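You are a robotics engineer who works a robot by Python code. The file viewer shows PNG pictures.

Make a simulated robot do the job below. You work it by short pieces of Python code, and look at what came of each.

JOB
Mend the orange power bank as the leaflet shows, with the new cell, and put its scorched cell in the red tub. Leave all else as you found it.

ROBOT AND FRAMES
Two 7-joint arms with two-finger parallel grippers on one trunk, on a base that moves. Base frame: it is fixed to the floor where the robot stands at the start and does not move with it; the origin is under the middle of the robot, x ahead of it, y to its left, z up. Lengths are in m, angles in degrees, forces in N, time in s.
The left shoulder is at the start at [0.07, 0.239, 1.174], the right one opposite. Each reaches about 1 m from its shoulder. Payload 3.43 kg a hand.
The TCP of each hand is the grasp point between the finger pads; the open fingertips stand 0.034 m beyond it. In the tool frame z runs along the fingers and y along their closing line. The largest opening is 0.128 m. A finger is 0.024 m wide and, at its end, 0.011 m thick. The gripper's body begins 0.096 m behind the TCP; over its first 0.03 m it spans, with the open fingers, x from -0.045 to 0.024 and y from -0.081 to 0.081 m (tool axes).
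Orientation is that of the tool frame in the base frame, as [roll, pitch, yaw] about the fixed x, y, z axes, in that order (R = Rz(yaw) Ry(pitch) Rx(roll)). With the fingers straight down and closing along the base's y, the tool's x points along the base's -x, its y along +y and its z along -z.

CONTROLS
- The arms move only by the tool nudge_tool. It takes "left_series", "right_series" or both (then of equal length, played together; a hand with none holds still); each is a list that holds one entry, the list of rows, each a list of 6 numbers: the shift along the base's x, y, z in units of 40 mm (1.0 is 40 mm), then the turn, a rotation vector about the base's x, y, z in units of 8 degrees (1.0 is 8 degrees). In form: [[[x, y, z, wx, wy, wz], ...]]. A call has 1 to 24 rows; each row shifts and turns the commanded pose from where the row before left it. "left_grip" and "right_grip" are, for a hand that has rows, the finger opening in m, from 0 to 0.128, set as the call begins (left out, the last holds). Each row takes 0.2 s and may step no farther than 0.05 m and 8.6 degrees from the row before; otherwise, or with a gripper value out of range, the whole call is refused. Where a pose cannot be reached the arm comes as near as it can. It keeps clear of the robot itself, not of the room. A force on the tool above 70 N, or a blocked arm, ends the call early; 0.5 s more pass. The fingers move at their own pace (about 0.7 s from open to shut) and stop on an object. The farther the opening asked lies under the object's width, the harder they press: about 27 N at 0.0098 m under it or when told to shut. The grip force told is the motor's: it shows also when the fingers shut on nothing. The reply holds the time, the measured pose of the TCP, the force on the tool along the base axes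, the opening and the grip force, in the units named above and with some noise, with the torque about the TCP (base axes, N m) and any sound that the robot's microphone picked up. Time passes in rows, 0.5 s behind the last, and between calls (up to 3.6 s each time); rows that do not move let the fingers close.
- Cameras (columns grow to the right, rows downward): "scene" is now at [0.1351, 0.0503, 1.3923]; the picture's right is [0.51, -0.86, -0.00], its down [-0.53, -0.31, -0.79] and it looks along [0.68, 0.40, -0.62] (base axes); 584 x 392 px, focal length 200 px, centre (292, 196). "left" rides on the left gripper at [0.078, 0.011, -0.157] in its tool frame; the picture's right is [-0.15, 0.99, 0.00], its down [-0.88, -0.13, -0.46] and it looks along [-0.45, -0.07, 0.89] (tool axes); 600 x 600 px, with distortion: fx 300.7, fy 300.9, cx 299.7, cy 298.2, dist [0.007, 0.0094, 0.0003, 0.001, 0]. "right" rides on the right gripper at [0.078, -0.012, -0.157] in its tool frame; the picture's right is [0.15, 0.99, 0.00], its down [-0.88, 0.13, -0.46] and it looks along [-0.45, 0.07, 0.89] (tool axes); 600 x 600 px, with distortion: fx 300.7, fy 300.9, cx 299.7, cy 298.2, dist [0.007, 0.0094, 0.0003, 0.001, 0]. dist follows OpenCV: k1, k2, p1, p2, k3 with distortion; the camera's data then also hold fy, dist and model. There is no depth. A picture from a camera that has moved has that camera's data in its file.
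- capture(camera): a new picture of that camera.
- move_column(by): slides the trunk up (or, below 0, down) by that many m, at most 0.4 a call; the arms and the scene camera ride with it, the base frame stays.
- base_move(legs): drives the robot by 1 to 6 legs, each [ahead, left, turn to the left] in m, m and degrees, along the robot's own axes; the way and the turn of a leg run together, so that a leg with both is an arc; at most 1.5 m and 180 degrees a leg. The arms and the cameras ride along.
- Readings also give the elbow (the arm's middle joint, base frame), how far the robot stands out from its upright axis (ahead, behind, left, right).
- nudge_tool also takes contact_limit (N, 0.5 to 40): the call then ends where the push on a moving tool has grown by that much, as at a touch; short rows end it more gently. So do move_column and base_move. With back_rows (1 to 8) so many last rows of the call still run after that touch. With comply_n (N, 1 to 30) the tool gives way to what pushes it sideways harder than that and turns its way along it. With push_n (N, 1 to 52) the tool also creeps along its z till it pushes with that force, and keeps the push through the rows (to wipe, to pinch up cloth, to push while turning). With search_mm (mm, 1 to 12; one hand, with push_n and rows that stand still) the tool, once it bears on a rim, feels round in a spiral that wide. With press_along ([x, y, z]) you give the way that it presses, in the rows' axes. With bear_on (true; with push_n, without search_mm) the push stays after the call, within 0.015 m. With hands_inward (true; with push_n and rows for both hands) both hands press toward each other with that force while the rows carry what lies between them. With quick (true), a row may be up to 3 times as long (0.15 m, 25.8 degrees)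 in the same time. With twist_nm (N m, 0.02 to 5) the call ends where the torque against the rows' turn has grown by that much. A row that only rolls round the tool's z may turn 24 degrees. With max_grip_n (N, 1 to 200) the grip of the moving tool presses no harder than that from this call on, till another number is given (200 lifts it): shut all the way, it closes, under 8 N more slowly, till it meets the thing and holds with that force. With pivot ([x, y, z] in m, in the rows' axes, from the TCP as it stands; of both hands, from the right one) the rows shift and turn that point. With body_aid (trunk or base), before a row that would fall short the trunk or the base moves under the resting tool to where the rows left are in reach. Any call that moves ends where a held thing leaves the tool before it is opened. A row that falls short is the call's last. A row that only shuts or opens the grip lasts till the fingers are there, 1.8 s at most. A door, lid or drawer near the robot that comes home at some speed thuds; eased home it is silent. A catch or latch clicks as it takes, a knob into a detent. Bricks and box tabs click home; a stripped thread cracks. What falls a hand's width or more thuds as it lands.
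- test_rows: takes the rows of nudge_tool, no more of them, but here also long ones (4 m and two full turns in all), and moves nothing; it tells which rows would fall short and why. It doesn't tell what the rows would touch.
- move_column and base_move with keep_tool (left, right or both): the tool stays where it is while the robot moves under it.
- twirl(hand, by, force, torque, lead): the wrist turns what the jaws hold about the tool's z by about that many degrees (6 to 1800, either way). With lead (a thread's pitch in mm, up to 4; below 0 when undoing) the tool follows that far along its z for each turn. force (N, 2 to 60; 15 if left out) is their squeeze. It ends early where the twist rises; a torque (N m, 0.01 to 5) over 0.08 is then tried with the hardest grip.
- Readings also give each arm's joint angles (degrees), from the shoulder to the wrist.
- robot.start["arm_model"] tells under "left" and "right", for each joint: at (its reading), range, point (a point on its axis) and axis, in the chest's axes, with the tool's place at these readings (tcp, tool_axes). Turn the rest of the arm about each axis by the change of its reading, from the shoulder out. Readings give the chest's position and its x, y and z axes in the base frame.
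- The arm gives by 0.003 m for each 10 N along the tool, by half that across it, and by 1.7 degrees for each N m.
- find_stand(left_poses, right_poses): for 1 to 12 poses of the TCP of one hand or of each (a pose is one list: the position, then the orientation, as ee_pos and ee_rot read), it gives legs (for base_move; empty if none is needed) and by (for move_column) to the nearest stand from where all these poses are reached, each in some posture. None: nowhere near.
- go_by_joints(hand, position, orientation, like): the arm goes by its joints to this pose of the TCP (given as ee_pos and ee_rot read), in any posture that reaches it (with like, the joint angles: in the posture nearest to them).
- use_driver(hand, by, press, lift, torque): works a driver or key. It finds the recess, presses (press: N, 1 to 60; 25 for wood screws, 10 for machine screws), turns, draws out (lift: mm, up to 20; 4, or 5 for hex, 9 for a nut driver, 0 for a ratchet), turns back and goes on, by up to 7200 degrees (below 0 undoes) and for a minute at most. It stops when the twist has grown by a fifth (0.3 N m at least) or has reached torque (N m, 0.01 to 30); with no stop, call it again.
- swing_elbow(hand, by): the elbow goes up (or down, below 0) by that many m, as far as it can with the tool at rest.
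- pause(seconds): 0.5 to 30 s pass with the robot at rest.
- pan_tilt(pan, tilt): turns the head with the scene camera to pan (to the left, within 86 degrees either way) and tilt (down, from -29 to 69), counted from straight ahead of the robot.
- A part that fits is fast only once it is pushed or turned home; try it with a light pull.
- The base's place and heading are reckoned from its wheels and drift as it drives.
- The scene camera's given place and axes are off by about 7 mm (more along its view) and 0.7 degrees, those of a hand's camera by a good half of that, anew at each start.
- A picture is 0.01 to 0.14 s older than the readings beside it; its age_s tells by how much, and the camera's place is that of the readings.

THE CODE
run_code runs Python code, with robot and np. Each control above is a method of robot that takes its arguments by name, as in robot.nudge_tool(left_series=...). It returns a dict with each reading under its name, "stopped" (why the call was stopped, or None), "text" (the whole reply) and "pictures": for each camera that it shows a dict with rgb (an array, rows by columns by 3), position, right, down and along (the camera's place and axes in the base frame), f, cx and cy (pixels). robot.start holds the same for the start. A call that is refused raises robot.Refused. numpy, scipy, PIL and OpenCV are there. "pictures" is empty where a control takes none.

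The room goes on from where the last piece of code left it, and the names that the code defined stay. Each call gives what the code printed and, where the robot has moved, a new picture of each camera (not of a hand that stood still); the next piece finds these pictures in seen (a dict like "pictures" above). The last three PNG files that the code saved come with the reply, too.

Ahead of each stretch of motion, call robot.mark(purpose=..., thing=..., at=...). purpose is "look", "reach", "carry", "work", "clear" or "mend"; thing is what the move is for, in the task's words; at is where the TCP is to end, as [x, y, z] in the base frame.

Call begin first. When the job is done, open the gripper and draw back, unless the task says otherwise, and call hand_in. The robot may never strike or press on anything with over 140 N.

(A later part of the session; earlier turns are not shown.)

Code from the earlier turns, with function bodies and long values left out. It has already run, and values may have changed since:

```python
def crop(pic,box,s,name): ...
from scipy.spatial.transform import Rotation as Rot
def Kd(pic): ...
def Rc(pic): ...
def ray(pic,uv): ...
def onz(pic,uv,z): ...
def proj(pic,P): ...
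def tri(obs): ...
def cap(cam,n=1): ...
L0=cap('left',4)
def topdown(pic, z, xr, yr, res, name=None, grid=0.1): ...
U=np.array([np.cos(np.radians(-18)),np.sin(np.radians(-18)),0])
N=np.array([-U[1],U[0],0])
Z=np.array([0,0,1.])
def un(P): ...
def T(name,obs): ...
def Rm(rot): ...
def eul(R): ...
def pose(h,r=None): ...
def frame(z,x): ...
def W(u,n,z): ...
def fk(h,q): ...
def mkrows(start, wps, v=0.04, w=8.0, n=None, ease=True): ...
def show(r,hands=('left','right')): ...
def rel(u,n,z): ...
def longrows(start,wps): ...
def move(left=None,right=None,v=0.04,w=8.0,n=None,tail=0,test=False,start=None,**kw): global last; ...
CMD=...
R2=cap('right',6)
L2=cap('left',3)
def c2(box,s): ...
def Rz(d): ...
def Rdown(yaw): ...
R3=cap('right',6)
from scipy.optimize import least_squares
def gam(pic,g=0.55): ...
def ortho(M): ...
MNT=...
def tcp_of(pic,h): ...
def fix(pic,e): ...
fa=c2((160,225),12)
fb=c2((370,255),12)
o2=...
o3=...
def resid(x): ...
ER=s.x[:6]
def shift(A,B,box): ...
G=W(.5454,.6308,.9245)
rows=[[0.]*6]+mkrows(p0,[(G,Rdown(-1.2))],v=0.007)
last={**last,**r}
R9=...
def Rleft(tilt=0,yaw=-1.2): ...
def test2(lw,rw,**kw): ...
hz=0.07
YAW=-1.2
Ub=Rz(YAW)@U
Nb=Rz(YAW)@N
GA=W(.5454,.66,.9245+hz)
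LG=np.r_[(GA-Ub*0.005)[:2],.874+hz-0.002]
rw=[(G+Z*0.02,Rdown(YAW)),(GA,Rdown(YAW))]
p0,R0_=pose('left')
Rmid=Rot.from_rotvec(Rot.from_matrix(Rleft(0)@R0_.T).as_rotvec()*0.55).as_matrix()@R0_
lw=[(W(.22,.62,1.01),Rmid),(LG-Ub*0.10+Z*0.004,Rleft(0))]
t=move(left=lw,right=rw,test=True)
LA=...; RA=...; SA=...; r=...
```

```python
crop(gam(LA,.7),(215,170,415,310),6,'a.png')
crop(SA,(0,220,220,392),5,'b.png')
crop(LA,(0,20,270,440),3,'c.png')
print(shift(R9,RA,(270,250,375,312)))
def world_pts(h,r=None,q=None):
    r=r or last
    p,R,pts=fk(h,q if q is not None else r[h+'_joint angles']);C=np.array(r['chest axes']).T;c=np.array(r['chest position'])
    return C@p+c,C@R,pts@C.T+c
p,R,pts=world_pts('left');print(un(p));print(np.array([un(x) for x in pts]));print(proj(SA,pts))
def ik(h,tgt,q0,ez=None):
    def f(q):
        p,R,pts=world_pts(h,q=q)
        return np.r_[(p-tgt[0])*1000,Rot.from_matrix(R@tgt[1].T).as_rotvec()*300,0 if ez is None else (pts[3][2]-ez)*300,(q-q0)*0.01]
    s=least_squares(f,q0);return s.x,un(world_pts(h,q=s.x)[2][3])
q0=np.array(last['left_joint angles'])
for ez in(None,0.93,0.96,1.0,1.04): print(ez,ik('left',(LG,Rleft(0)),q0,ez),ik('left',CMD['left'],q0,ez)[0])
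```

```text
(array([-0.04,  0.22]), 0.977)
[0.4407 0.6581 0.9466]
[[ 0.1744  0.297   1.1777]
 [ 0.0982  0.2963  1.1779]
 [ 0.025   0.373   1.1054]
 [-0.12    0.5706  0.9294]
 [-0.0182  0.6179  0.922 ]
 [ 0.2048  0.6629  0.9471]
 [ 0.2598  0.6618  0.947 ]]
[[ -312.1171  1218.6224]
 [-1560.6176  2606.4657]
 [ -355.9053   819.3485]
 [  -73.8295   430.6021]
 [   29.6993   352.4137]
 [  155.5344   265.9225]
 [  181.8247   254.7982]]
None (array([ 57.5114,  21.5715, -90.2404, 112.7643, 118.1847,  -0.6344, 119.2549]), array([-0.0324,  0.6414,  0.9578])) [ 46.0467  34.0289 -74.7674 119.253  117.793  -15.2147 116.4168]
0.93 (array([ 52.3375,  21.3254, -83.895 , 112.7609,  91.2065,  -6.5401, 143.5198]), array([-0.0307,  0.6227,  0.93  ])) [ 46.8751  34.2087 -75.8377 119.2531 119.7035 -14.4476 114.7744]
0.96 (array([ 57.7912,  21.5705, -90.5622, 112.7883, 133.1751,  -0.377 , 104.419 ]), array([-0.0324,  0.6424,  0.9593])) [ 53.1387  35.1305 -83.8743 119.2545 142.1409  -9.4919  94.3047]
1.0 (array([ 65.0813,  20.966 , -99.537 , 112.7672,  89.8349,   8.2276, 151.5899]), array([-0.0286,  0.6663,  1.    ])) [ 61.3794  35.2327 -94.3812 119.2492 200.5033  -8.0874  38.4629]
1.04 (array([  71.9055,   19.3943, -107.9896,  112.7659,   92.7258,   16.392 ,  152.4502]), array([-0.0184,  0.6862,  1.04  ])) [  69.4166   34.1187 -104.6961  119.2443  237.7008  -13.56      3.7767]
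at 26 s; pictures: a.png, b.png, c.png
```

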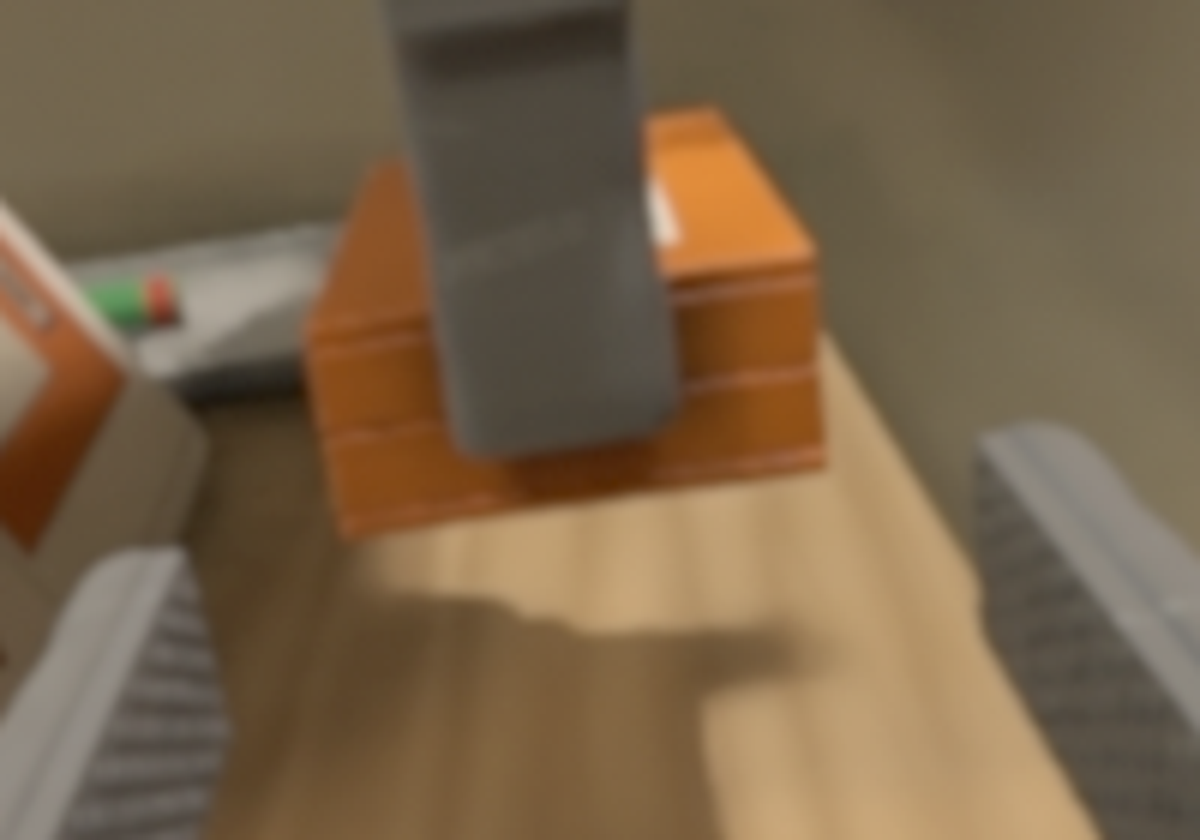

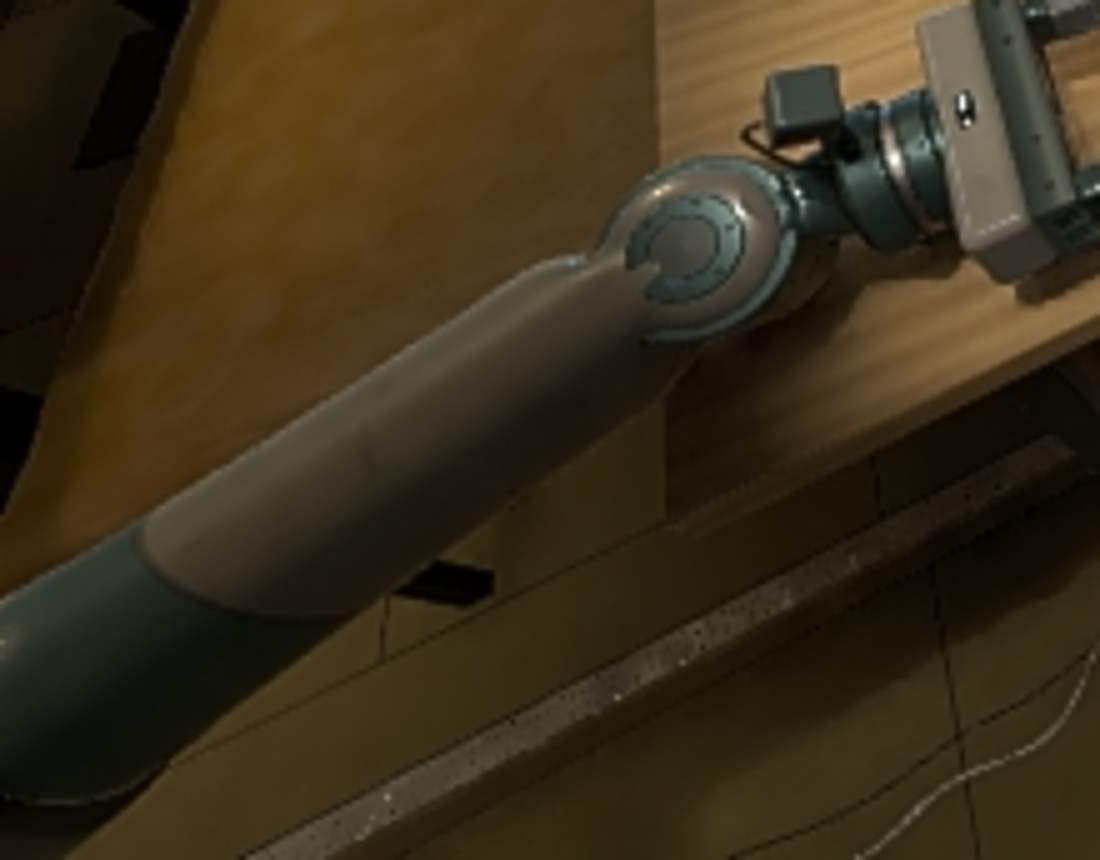

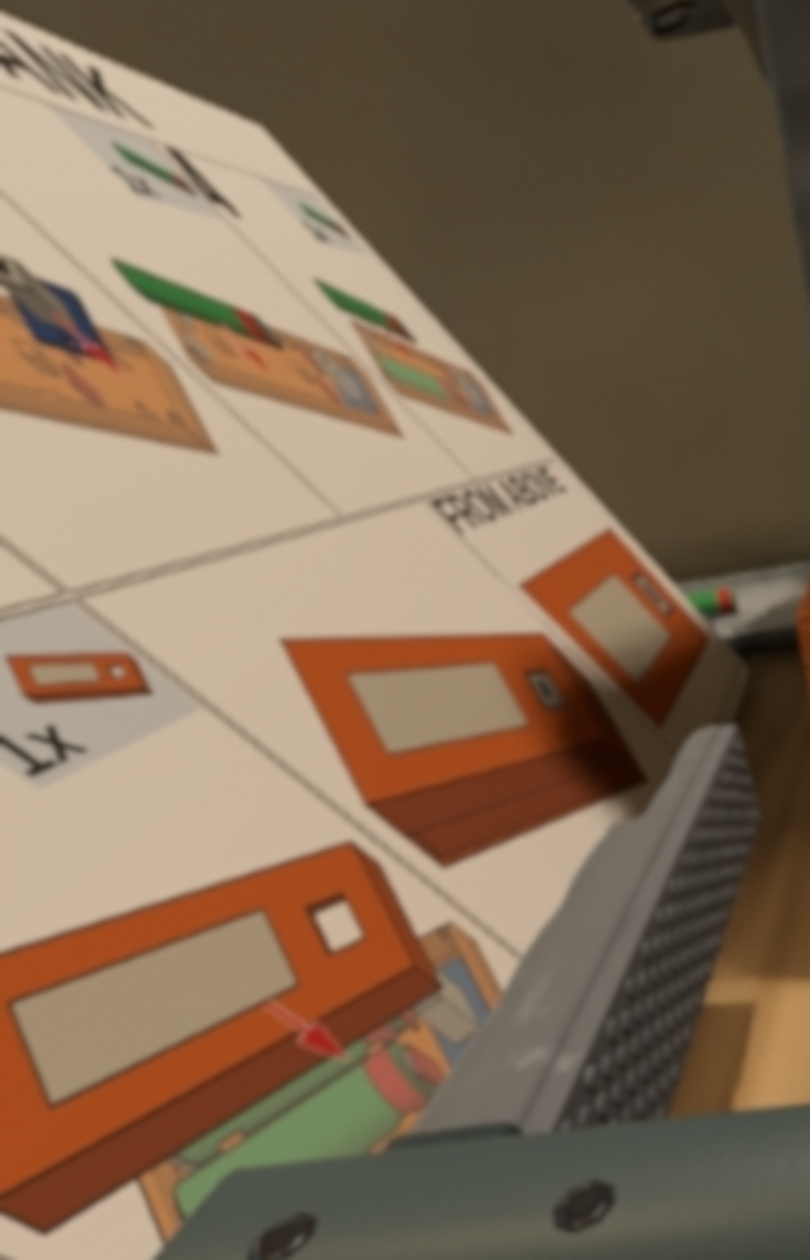

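```python
def toolcam(pic,h,e,P=None):
    t,M=MNT[h];p,R=P if P is not None else (np.zeros(3),np.eye(3))
    q=dict(pic);q['position']=p+R@t;q['right'],q['down'],q['along']=(R@M).T;return fix(q,e)
la=c2((215,170),6)
crop(gam(L2),(180,240,260,320),12,'a.png');crop(gam(L0),(390,215,470,295),12,'b.png')
w=0.0846/2
ltips=[((0.012,-w,0.034),la(184,548)),((-0.012,-w,0.034),la(234,737)),((0.012,w,0.034),la(976,436)),((-0.012,w,0.034),la(981,622)),
       ((0.012,-.0641,0.034),(180+132/4-.5,260+25/4-.5)),((-0.012,-.0641,0.034),(180+170/4-.5,260+150/4-.5)),((-0.012,.0641,0.034),(180+927/4-.5,260+45/4-.5))]
ob={(-1,1,0):la(303,328),(-1,-1,0):la(818,256),(-1,1,1):la(345,540),(-1,-1,1):la(827,467),(1,-1,0):la(718,105),(1,1,0):la(372,163)}
seam=[la(323,438),la(822,371)]
def res(x):
    e=x[:6];c=x[6:9];Rb=Rot.from_rotvec(x[9:12]).as_matrix();Wd,H,sm=x[12:15]
    q=toolcam(LA,'left',e);o=[e[:3]/0.0025,e[3:]/np.radians(0.3),x[9:12]/np.radians(0.6),[(Wd-0.058)/0.0004,(c[2]-0.1065)/0.002]]
    for t,uv in ltips:o.append((proj(q,t)[0]-uv)/0.6)
    B=lambda i,j,dz:c+Rb@np.array([-dz,-j*Wd/2,i*0.056])
    for (i,j,k),uv in ob.items():o.append((proj(q,B(i,j,k*H))[0]-uv)/0.5)
    for j,uv in zip((1,-1),seam):o.append((proj(q,B(-1,j,sm))[0]-uv)/0.5)
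    return np.concatenate(o)
s=least_squares(res,np.r_[np.zeros(6),0.025,0,0.106,0,0,0,.058,.027,.013],x_scale=0.001);print(s.x,s.cost,np.degrees(s.x[9:12]));print(s.fun.round(1))
EL=s.x[:6]
# cross-check: left fingers in the right picture, right finger in the left picture
PL=pose('left');PR=pose('right')
q=toolcam(RA,'right',ER,PR)
print(proj(q,[PL[0]+PL[1]@np.array(t) for t in[(0.012,w,.034),(0.012,w+.011,.034),(-0.012,w,.034),(0.012,-w,.034),(-0.012,-w,.034)]]))
q=toolcam(LA,'left',EL,PL)
print((proj(q,[PR[0]+PR[1]@np.array(t) for t in[(0.012,.0557,.034),(-0.012,.0557,.034),(0.012,.0667,.034),(-0.012,.0667,.034)]])+.5-[215,170])*6)
crop(gam(RA,.7),(360,190,480,360),6,'c.png')
```

```text
[-0.0073  0.0018  0.0079 -0.0063 -0.0051  0.0057  0.0289  0.0012  0.1083 -0.0027  0.008   0.0078  0.0578  0.025   0.0129] 30.586643117833052 [-0.155   0.4583  0.4488]
[-2.9  0.7  3.2 -1.2 -1.   1.1 -0.3  0.8  0.7 -0.6  0.9  0.2 -1.1  0.   0.9 -1.4 -2.5 -0.5  3.9  0.6 -1.3  1.2  0.3 -0.4  0.1 -0.4  0.7 -0.7 -0.7 -0.5 -0.9
  1.   0.9 -0.3  0.9  0.2 -0.7  0.3  0.7  0.5 -0.8]
[[423.5676 228.5626]
 [429.3722 211.3387]
 [411.6036 220.6998]
 [387.3633 336.7803]
 [380.2121 320.8998]]
[[673.7512 401.5981]
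 [466.564  433.8199]
 [681.8047 429.9089]
 [464.3491 463.457 ]]
at 26 s; pictures: a.png, b.png, c.png
```

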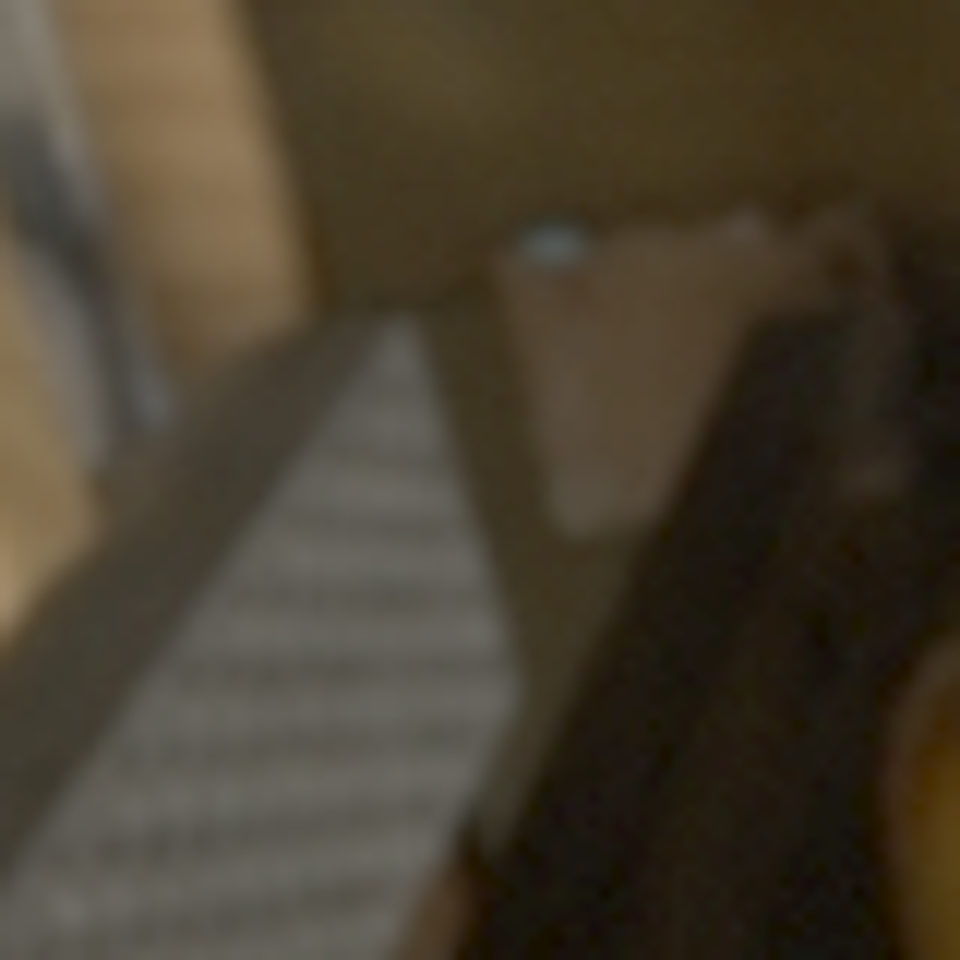

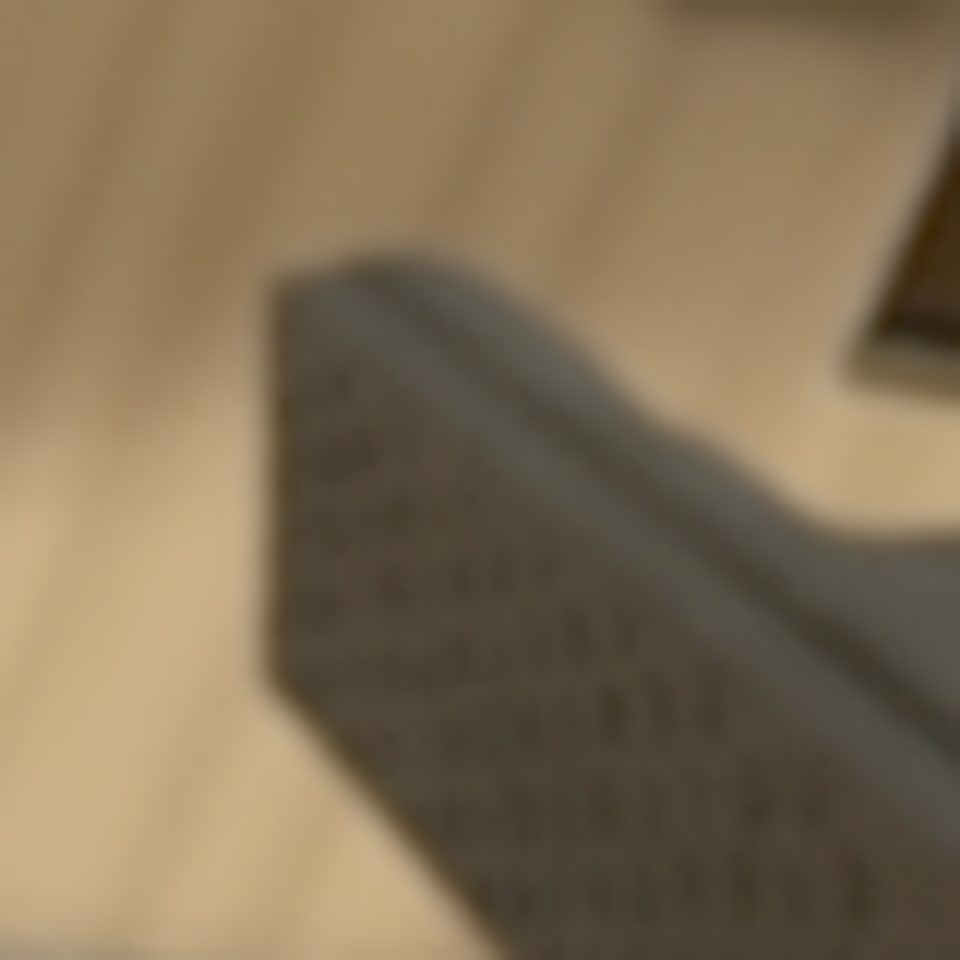

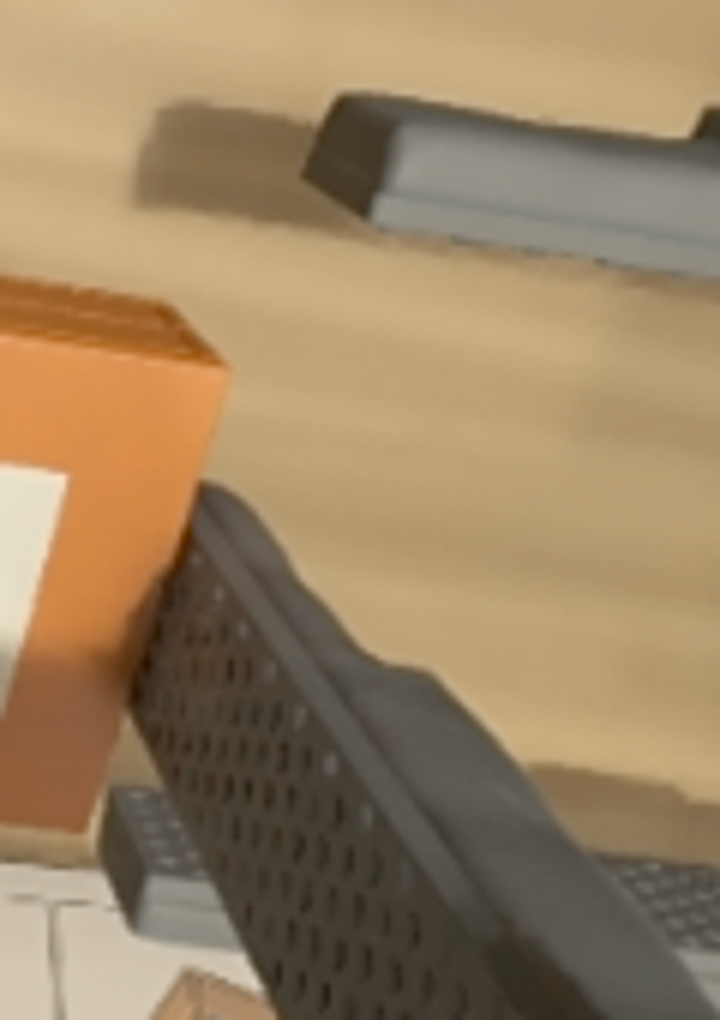

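```python
GB=GA-Ub*0.101+Nb*0.0008-Z*0.0005
robot.mark(purpose='carry',thing='orange power bank, into the left hand',at=list(GB))
r=move(right=[(GB,Rdown(YAW))],v=0.02)
LB=cap('left',6);RB=cap('right',6)
crop(gam(LB,.7),(190,190,470,390),4.5,'a.png');crop(gam(RB,.7),(190,170,470,370),4.5,'b.png')
```

```text
t 28.2 stopped None
right un [0.4427 0.663  0.9951] rot [179.7, -0.2, -109.0] F [0.2, -0.2, -1.9] T [0.0, 0.02, -0.02] w 0.1114 gf 26.7 
   q [93.2, 33.6, -83.7, 131.3, -82.7, 94.1, -80.3] elbow [0.7799 0.6761 1.2022]
   right joints allow a turn about the tool's z of : [250.0, -90.0]
   robot x, y, heading : [0.3918, 0.1124, 72.2]
   chest position : [0.3907, 0.1181, 1.1771]
at 28 s; pictures: scene, right, left, a.png, b.png
```

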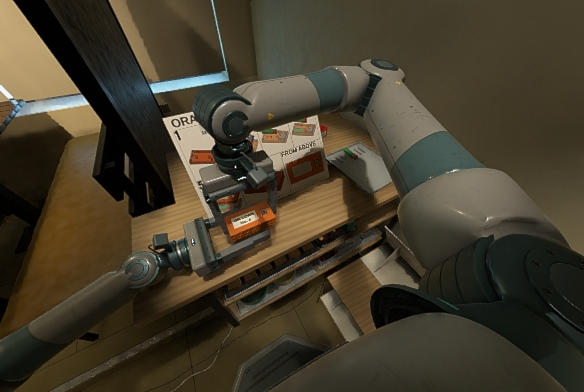

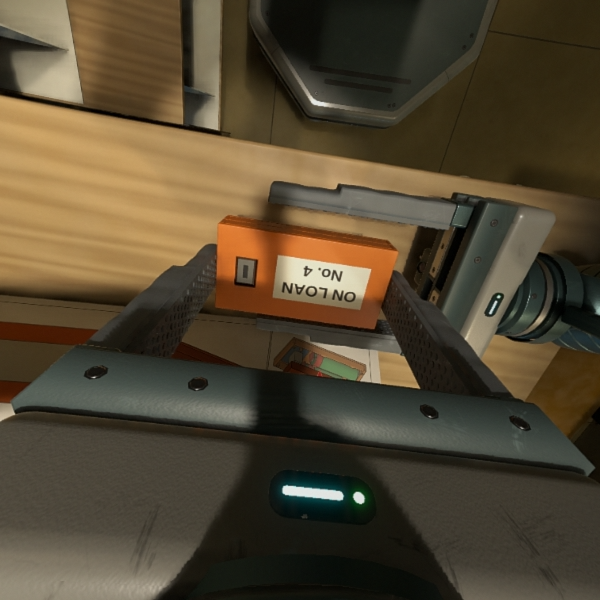

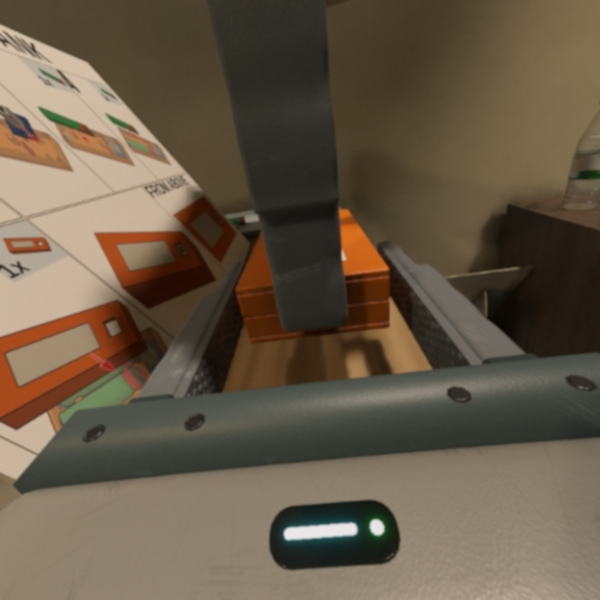

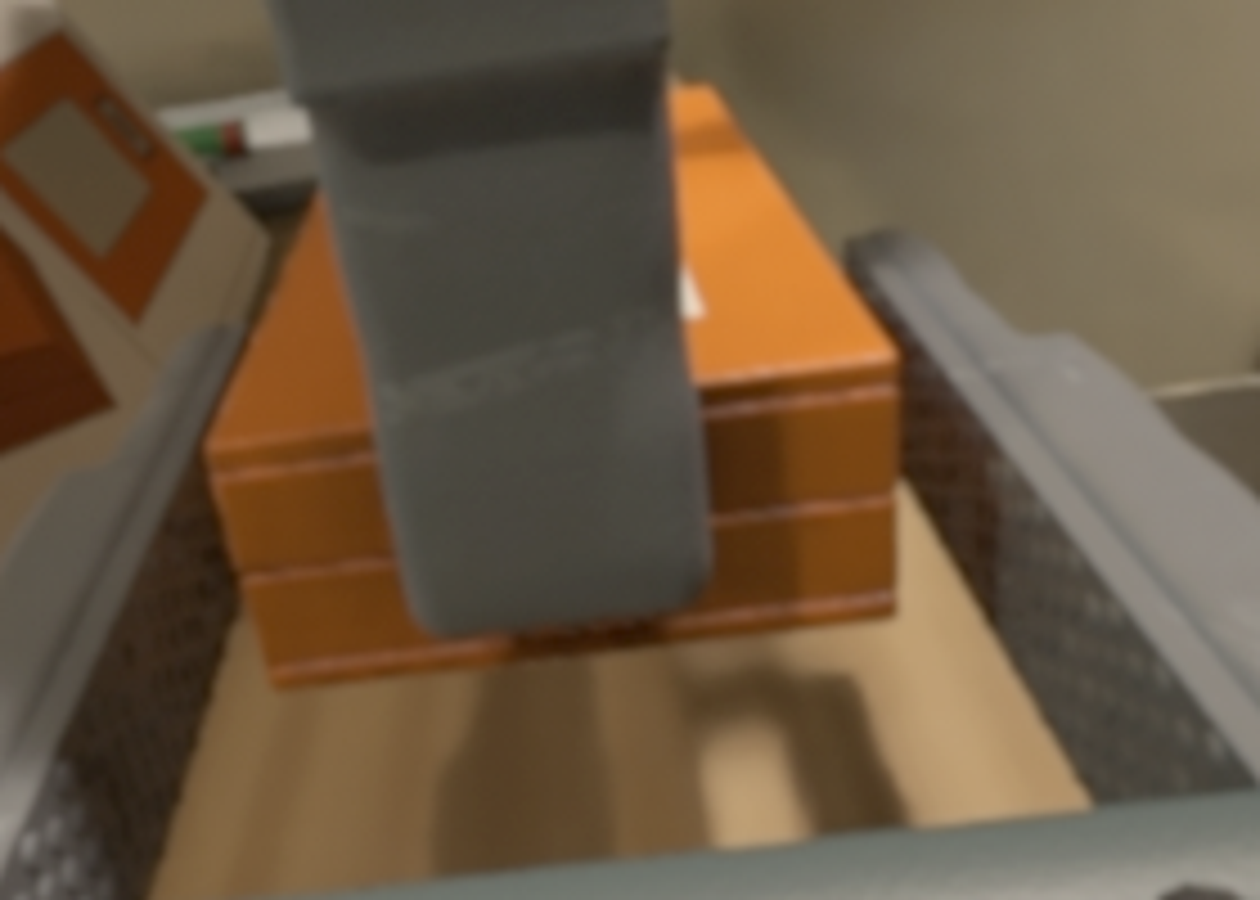

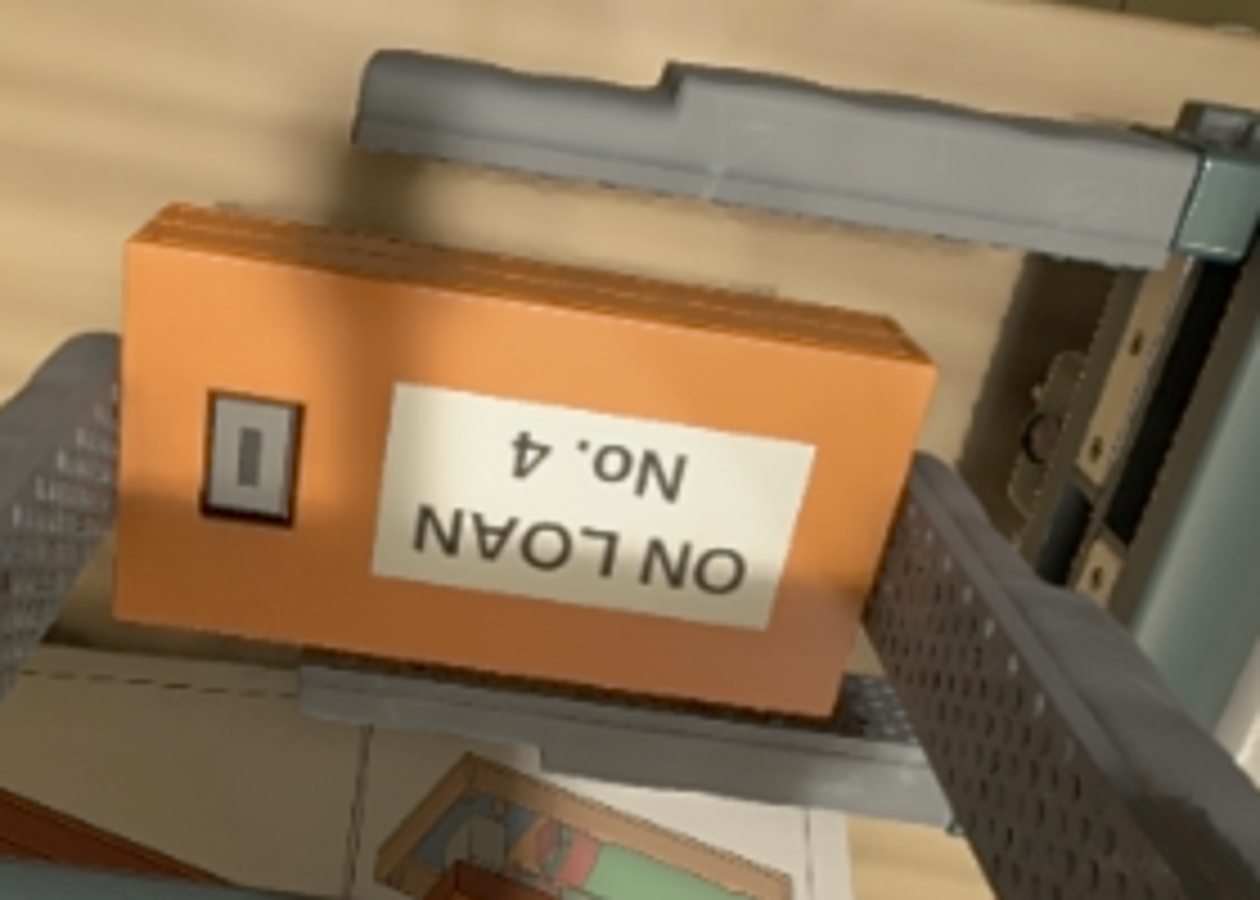

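```python
PRB=pose('right');PLB=pose('left')
lb=c2((190,190),4.5);rb=c2((190,170),4.5);ra=c2((360,190),6)
f6a=c2((180,225),12);f6b=c2((350,250),12);l2a=c2((180,240),12);l0b=c2((390,215),12)
rt=[((1,-.0639),fa(592,224)),((-1,-.0639),fa(588,620)),((1,.0639),fb(331,196)),((-1,.0639),fb(218,548)),
    ((1,-.0486),f6a(627,262)),((-1,-.0486),f6a(612,655)),((1,.0486),f6b(302,214)),((-1,.0486),f6b(205,570))]
lt=[((1,-w),la(184,548)),((-1,-w),la(234,737)),((1,w),la(976,436)),((-1,w),la(981,626)),
    ((1,-.0641),l2a(415,310)),((-1,-.0641),l2a(527,690)),((1,.0641),l0b(271,276)),((-1,.0641),l0b(268,680))]
rs=[(95.3,372.5),(198,384),(429.3,411.3),(519.5,422.5)];ls=[(94,433),(194.5,422),(459,395),(580,383)]
obR={(1,-1,0):rb(125,240),(-1,-1,0):rb(937,366),(-1,1,0):rb(832,719),(1,1,0):rb(113,618),(1,-1,1):rb(172,203),(-1,-1,1):rb(888,316)}
obLB={(-1,1,0):lb(204,449),(-1,-1,0):lb(897,352),(-1,1,1):lb(274,690),(-1,-1,1):lb(895,613),(1,-1,0):lb(712,83),(-1,1,2):lb(241,578),(-1,-1,2):lb(895,495)}
obLA=dict(ob);obLA[(-1,1,2)]=seam[0];obLA[(-1,-1,2)]=seam[1]
lfA=[((1,w),ra(368,222)),((-1,w),ra(302,175)),((1,-w),ra(139,872)),((-1,-w),ra(109,786))]
lfB=[((1,w),rb(357,149)),((1,-w),rb(303,664))];lfB2=[(w,rb(1165,270))]
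def ap(P,d): return P[0]+P[1]@d[:3],P[1]@Rot.from_rotvec(d[3:6]).as_matrix()
def res2(x):
    eR,eL,dA,dB,bp=x[0:6],x[6:12],x[12:18],x[18:24],x[24:30];L,Wd,H,sm,hw,zr=x[30:36];sx,sz,y1,y2=x[36:40];tb=x[40:44];d2=x[44:50];d3=x[50:56];fs=x[56:58]
    se=np.r_[[.003]*3,[.006]*3];sd=np.r_[[.002]*3,[.006]*3];s1=np.r_[[.001]*3,[.002]*3]
    o=[eR/se,eL/se,dA/sd,dB/sd,d2/s1,d3/s1,fs/0.004,[(L-.112)/.0005,bp[1]/.0002,(hw-.012)/.0003],bp[3:]/[.002,.01,.002]]
    def cam(h,P=None):
        q=toolcam(RA if h=='right' else LA,h,eR if h=='right' else eL,P);k=1+fs[int(h=='left')];q['f']*=k;q['fy']*=k;return q
    qR,qL=cam('right'),cam('left')
    tp=lambda t:np.array([t[0]*hw,t[1],.034])
    for q,tt,sg in((qR,rt,.3),(qL,lt,.5)): o.append((proj(q,[tp(t) for t,_ in tt])-[u for _,u in tt]).ravel()/sg)
    sc=[(sx,y,sz) for y in(-y2,-y1,y1,y2)]
    o+= [(proj(qR,sc)-rs).ravel()/1.,(proj(qL,sc)-ls).ravel()/1.]
    Rb=Rot.from_rotvec(bp[3:]).as_matrix()
    B=lambda i,j,k:bp[:3]+Rb@np.array([-j*Wd/2,-i*L/2,(0,H,sm)[k]])
    o.append((proj(qR,[B(*k) for k in obR])-list(obR.values())).ravel()/.3)
    for PRx,PLx,d,obs,lf in((PR,PL,dA,obLA,lfA),(PRB,PLB,dB,obLB,lfB)):
        Pr=ap(PRx,d)
        o.append((proj(cam('left',PLx),[Pr[0]+Pr[1]@B(*k) for k in obs])-list(obs.values())).ravel()/.5)
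        o.append((proj(cam('right',Pr),[PLx[0]+PLx[1]@tp(t) for t,_ in lf])-[u for _,u in lf]).ravel()/.4)
    o.append((proj(cam('right',Pr),[PLB[0]+PLB[1]@np.array([hw,w,zr])])[0]-lfB2[0][1])/.4)
    for pic,oo,d in((R2,o2,d2),(R3,o3,d3)):
        o.append((proj(cam('right',ap(tcp_of(pic,'right'),d)),[W(tb[0],tb[1],tb[2]-k*H)+Rz(tb[3]*100)@(U*i*L/2+N*j*Wd/2) for i,j,k in oo])-list(oo.values())).ravel()/.3)
    return np.concatenate(o)
x0=np.r_[ER,EL,np.zeros(12),0,0,.02,0,0,0,.112,.058,.025,.013,.012,-.087,.022,-.1,.03,.06,.5458,.6307,.9015,-.012,np.zeros(14)]
s=least_squares(res2,x0,x_scale=0.001,loss='soft_l1');x=s.x
print(s.cost,len(s.fun));print('eR',x[:6],'\neL',x[6:12],'\ndA',x[12:18],'\ndB',x[18:24],'\nbp',x[24:30],'\ndims',x[30:36],'\nscr',x[36:40],'\ntb',x[40:44],x[44:]);print(s.fun.round(1))
Pr=ap(PRB,x[18:24]);Pb=ap(Pr,x[24:30]);print('bank top centre in left frame',PLB[1].T@(Pb[0]-PLB[0]));print(PLB[1].T@Pb[1])
XC=x.copy()
```

```text
51.21755762292018 172
eR [-0.0003  0.0017 -0.0014  0.006  -0.0055 -0.0046] 
eL [-0.0079  0.0011  0.0074 -0.0087 -0.004   0.0011] 
dA [-0.0007  0.0021 -0.0008  0.0038 -0.002  -0.0034] 
dB [ 0.0004 -0.0017  0.0005  0.0056  0.0091  0.0044] 
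bp [ 0.0008 -0.0001  0.0195 -0.0002 -0.0067  0.0052] 
dims [ 0.1103  0.0571  0.0252  0.013   0.0116 -0.0839] 
scr [ 0.0231 -0.1039  0.0288  0.0524] 
tb [ 0.5456  0.6302  0.9048 -0.0116] [ 0.0004 -0.0002  0.0003  0.0005  0.0003  0.0003 -0.0004  0.0002 -0.0003 -0.0003  0.     -0.0004  0.0009  0.0006]
[-0.1  0.6 -0.5  1.  -0.9 -0.8 -2.6  0.4  2.5 -1.5 -0.7  0.2 -0.4  1.1 -0.4  0.6 -0.3 -0.6  0.2 -0.8  0.3  0.9  1.5  0.7  0.4 -0.2  0.3  0.2  0.2  0.2 -0.4
  0.2 -0.3 -0.1  0.  -0.2  0.2  0.2 -3.5 -0.6 -1.3 -0.1 -0.7  2.6 -0.3  0.4 -0.6 -2.  -0.7 -1.1 -0.8  0.7  0.9  1.1 -0.2 -1.5  1.2  0.1  0.1  1.6  2.  -0.1
  0.9  0.1 -0.2 -0.2  0.3  3.6 -0.6  0.2 -0.5 -0.9  0.4 -1.  -0.7 -0.1  0.2 -0.1 -0.5 -0.1 -0.1 -0.   0.3  0.   0.3  0.2 -0.2  0.1 -0.6 -0.3  0.2  0.2  0.5
  0.4  0.7 -0.2 -2.5 -1.2  0.3  1.  -2.7  0.   2.1 -0.2 -0.4  0.  -1.  -1.  -0.3 -0.1  0.8  2.  -0.5  1.2 -0.  -0.6  0.4  0.8  0.2 -0.4 -0.3  0.6 -0.9  1.1
  4.3 -0.1  0.3 -2.6  0.4 -1.2 -1.5  0.4 -0.6 -0.   1.4  0.6 -0.3  0.2  0.2 -0.   0.4 -0.2 -0.5 -1.6  0.6  0.2 -0.1  0.4  0.2 -0.3  0.8  0.5 -0.4 -0.1  0.7
  0.  -0.6 -0.1 -0.7 -0.1 -0.   0.7  0.2 -1.5 -1.   0.1  0.1 -0.5 -0.4  0.3  1.8  0.5]
bank top centre in left frame [0.0295 0.     0.0063]
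[[ 0.0011  0.002  -1.    ]
 [ 1.     -0.0043  0.0011]
 [-0.0043 -1.     -0.002 ]]
at 28 s; pictures: none, as the robot has not moved
```

```python
ER,EL=XC[:6],XC[6:12]
GC=GB-Z*0.002
robot.mark(purpose='carry',thing='orange power bank, into the left hand',at=list(GC))
r=move(right=[(GC,Rdown(YAW))],n=1)
robot.mark(purpose='reach',thing='lower shell of the orange power bank',at=list(CMD['left'][0]))
r=move(left=[CMD['left']],n=1,tail=2,left_grip=0.0)
show(r)
LC=cap('left',6);RC=cap('right',6)
crop(gam(LC,.7),(190,190,470,390),4.5,'a.png');crop(gam(RC,.7),(190,170,470,370),4.5,'b.png')
```

```text
t 29.0 stopped None
right un [0.4427 0.6617 0.9928] rot [179.7, -0.2, -109.0] F [-0.3, -0.2, -1.5] T [0.01, -0.01, 0.0] w 0.1114 gf 26.8 
   q [93.0, 33.6, -83.8, 131.4, -82.9, 94.0, -80.2] elbow [0.7808 0.6743 1.2019]
   right joints allow a turn about the tool's z of : [250.0, -90.0]
   robot x, y, heading : [0.3918, 0.1124, 72.2]
   chest position : [0.3908, 0.1181, 1.1771]
t 30.0 stopped None
left un [0.4385 0.6615 0.9456] rot [106.6, -89.9, 54.0] F [-0.5, -1.2, -0.2] T [-0.01, -0.14, -0.04] w 0.0576 gf 26.7 
   q [46.9, 34.3, -76.1, 120.1, 116.9, -14.1, 117.4] elbow [-0.1217  0.5702  0.9324]
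   left_mean force : [-0.92, -0.99, 0.21]
   right_mean force : [0.72, 0.77, -1.32]
   left joints allow a turn about the tool's z of : [300.0, -90.0]
   robot x, y, heading : [0.3918, 0.1124, 72.2]
   chest position : [0.3908, 0.118, 1.177]
t 30.0 stopped None
left un [0.4385 0.6615 0.9456] rot [106.6, -89.9, 54.0] F [-0.5, -1.2, -0.2] T [-0.01, -0.14, -0.04] w 0.0576 gf 26.7 
   q [46.9, 34.3, -76.1, 120.1, 116.9, -14.1, 117.4] elbow [-0.1217  0.5702  0.9324]
right un [0.443  0.6619 0.993 ] rot [179.6, -0.1, -109.0] F [0.8, 1.1, -1.3] T [0.09, 0.05, 0.02] w 0.1114 gf 27.3 
   q [93.0, 33.7, -83.7, 131.5, -83.0, 94.0, -80.2] elbow [0.7808 0.6743 1.2019]
   left_mean force : [-0.92, -0.99, 0.21]
   right_mean force : [0.72, 0.77, -1.32]
   left joints allow a turn about the tool's z of : [300.0, -90.0]
   robot x, y, heading : [0.3918, 0.1124, 72.2]
   chest position : [0.3908, 0.118, 1.177]
at 30 s; pictures: scene, left, a.png, b.png
```

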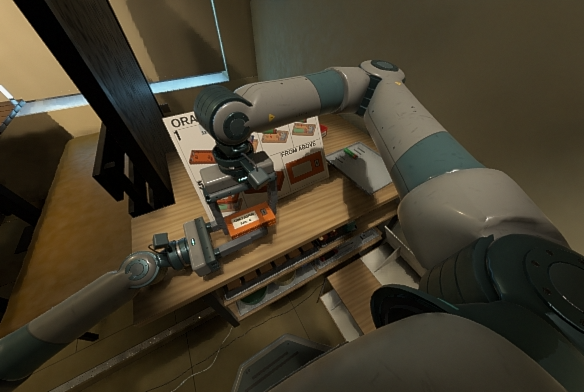

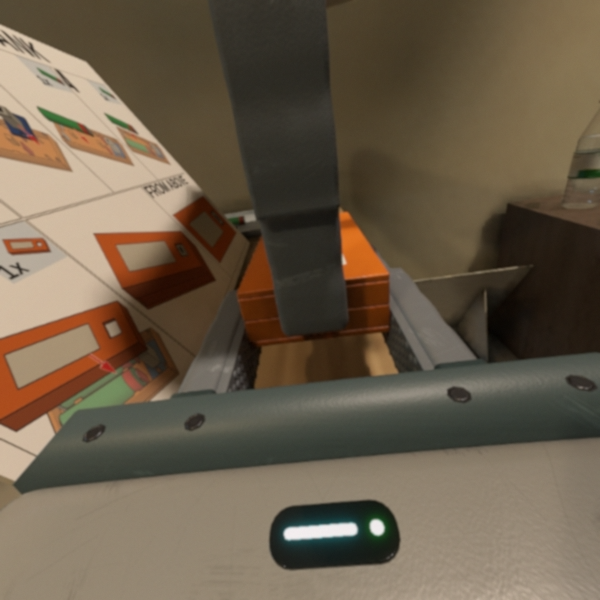

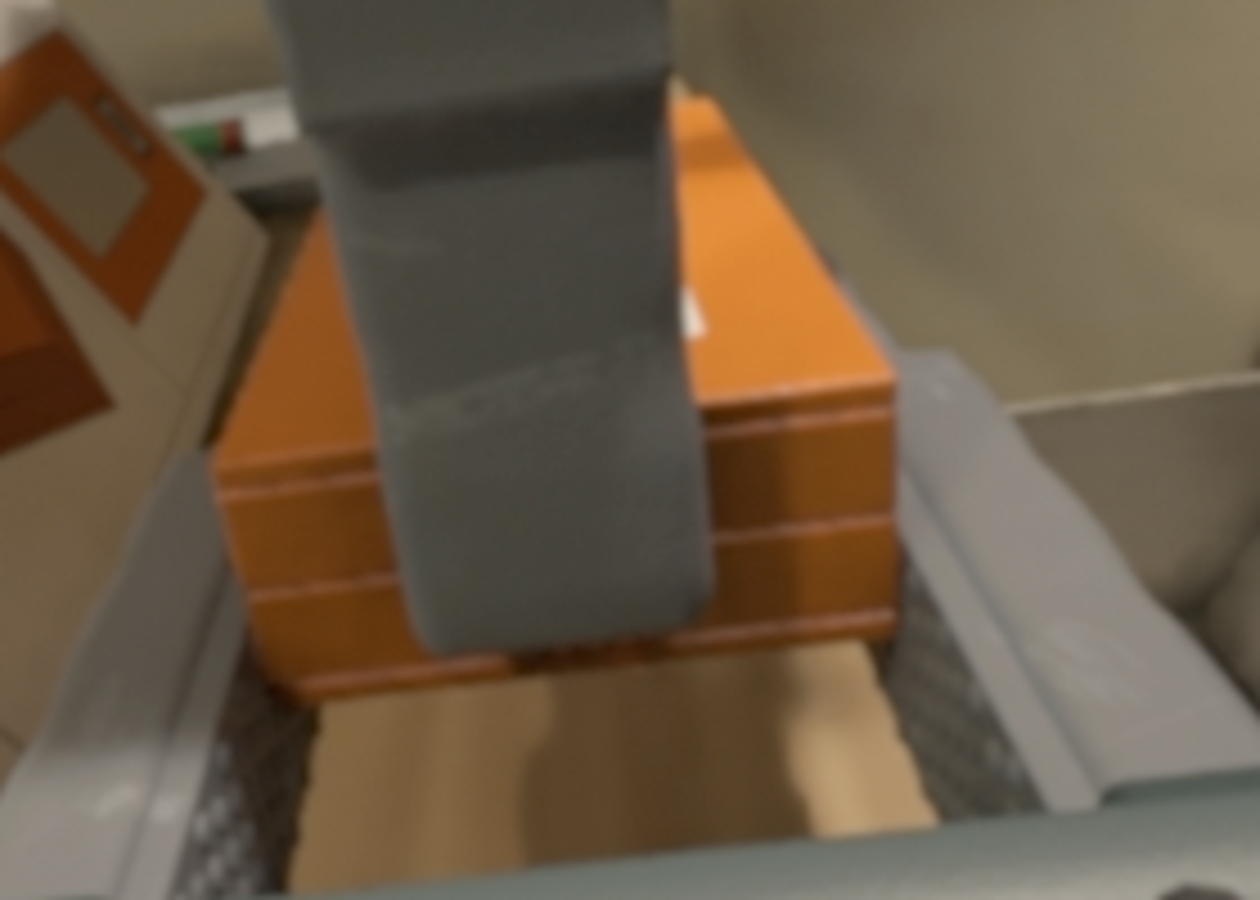

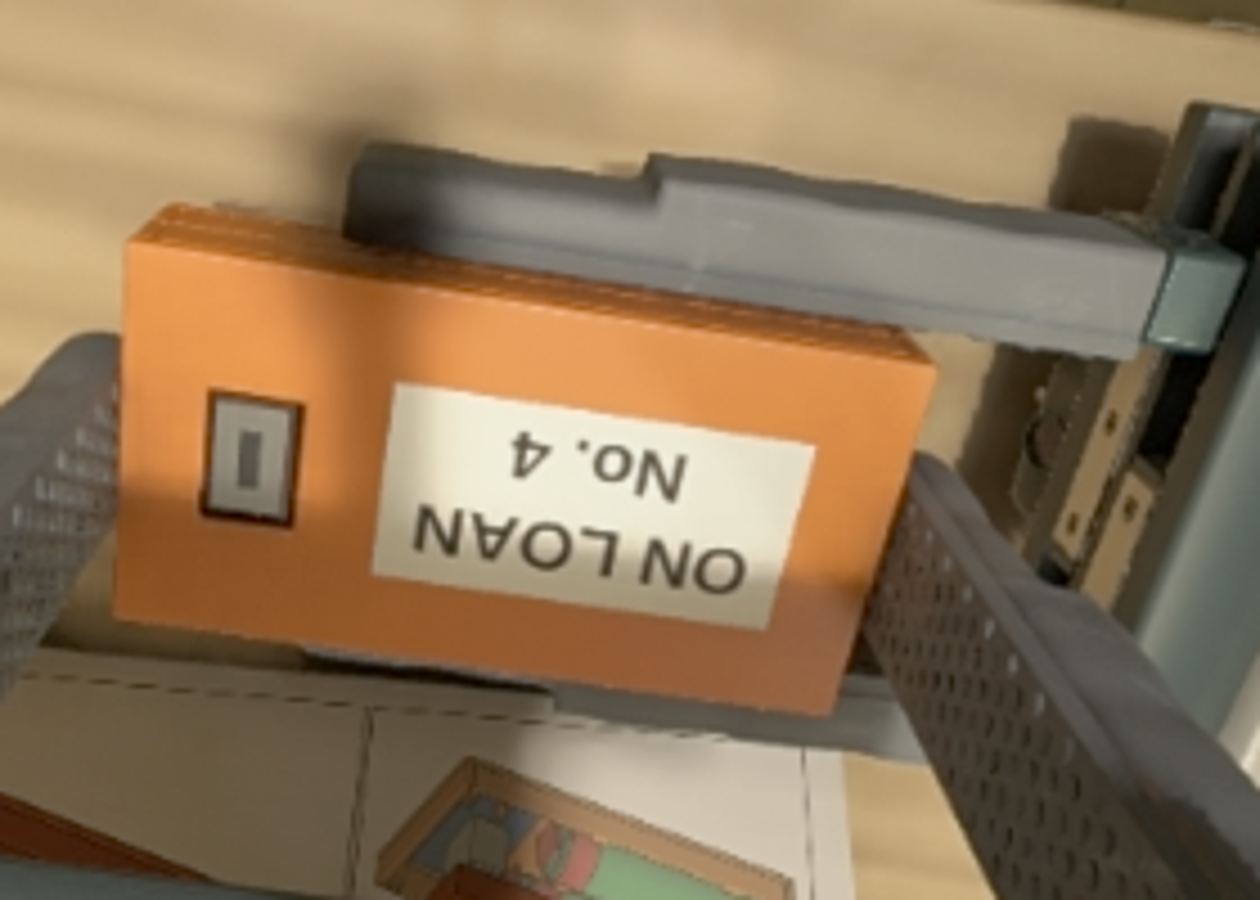

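```python
GD=GC+Z*0.0045
robot.mark(purpose='reach',thing='lid of the orange power bank',at=list(GD))
r=robot.nudge_tool(right_series=[[[0.]*6,[0,0,0.0045/0.04,0,0,0]]],right_grip=0.119);last={**last,**r};CMD['right']=(GD,Rdown(YAW));show(r,('right',))
r=move(right=[CMD['right']],n=1,tail=1,right_grip=0.0)
PRD=pose('right');PLD=pose('left')
LD=cap('left',8);RD=cap('right',8)
crop(gam(LD,.7),(190,190,470,390),4.5,'a.png')
robot.mark(purpose='work',thing='lid of the orange power bank',at=list(GD+Z*0.012))
r=move(right=[(GD+Z*0.012,Rdown(YAW))],v=0.002,tail=2,contact_limit=30)
show(r,('left',))
LE=cap('left',6);RE=cap('right',6)
crop(gam(LE,.7),(190,170,470,370),4.5,'b.png');crop(gam(RE,.7),(190,170,470,370),4.5,'c.png')
```

```text
t 31.1 stopped None
right un [0.4431 0.6614 0.9983] rot [179.6, -0.1, -109.0] F [-0.2, 0.0, -0.5] T [-0.04, 0.01, -0.02] w 0.1192 gf 0.0 
   q [93.4, 33.6, -83.4, 131.3, -82.3, 94.2, -80.3] elbow [0.7806 0.6754 1.2039]
   right joints allow a turn about the tool's z of : [250.0, -90.0]
   robot x, y, heading : [0.3918, 0.1124, 72.2]
   chest position : [0.3908, 0.118, 1.1771]
t 32.0 stopped None
right un [0.4429 0.6618 0.9985] rot [179.7, -0.3, -109.0] F [0.5, -1.8, 0.3] T [0.02, -0.01, 0.01] w 0.1114 gf 27.1 
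   q [93.5, 33.5, -83.4, 131.1, -82.2, 94.3, -80.3] elbow [0.7803 0.6762 1.2033]
   left_mean force : [-0.62, 0.45, 0.13]
   right_mean force : [0.8, -0.52, -0.31]
   right joints allow a turn about the tool's z of : [250.0, -90.0]
   robot x, y, heading : [0.3918, 0.1124, 72.2]
   chest position : [0.3908, 0.118, 1.1771]
t 34.0 stopped None
right un [0.4435 0.6626 1.0089] rot [179.6, -0.3, -109.0] F [0.7, -0.3, -0.5] T [-0.03, -0.02, 0.01] w 0.1114 gf 27.2 
   q [94.5, 33.5, -82.5, 130.7, -80.6, 94.8, -80.5] elbow [0.78   0.6779 1.2153]
   left_mean force : [-0.14, 0.4, -1.57]
   right_mean force : [0.09, -0.06, -0.37]
   right joints allow a turn about the tool's z of : [260.0, -90.0]
   robot x, y, heading : [0.3918, 0.1124, 72.2]
   chest position : [0.3908, 0.118, 1.1771]
   heard : pop
t 34.0 stopped None
left un [0.4386 0.6615 0.9455] rot [121.3, -89.7, 39.2] F [-0.4, 0.1, -1.9] T [-0.04, 0.01, -0.01] w 0.0576 gf 27.1 
   q [46.9, 34.3, -76.1, 120.0, 116.9, -14.1, 117.4] elbow [-0.1199  0.5704  0.931 ]
   left_mean force : [-0.14, 0.4, -1.57]
   right_mean force : [0.09, -0.06, -0.37]
   right joints allow a turn about the tool's z of : [260.0, -90.0]
   robot x, y, heading : [0.3918, 0.1124, 72.2]
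   chest position : [0.3908, 0.118, 1.1771]
   heard : pop
at 34 s; pictures: scene, right, left, a.png, b.png, c.png
```

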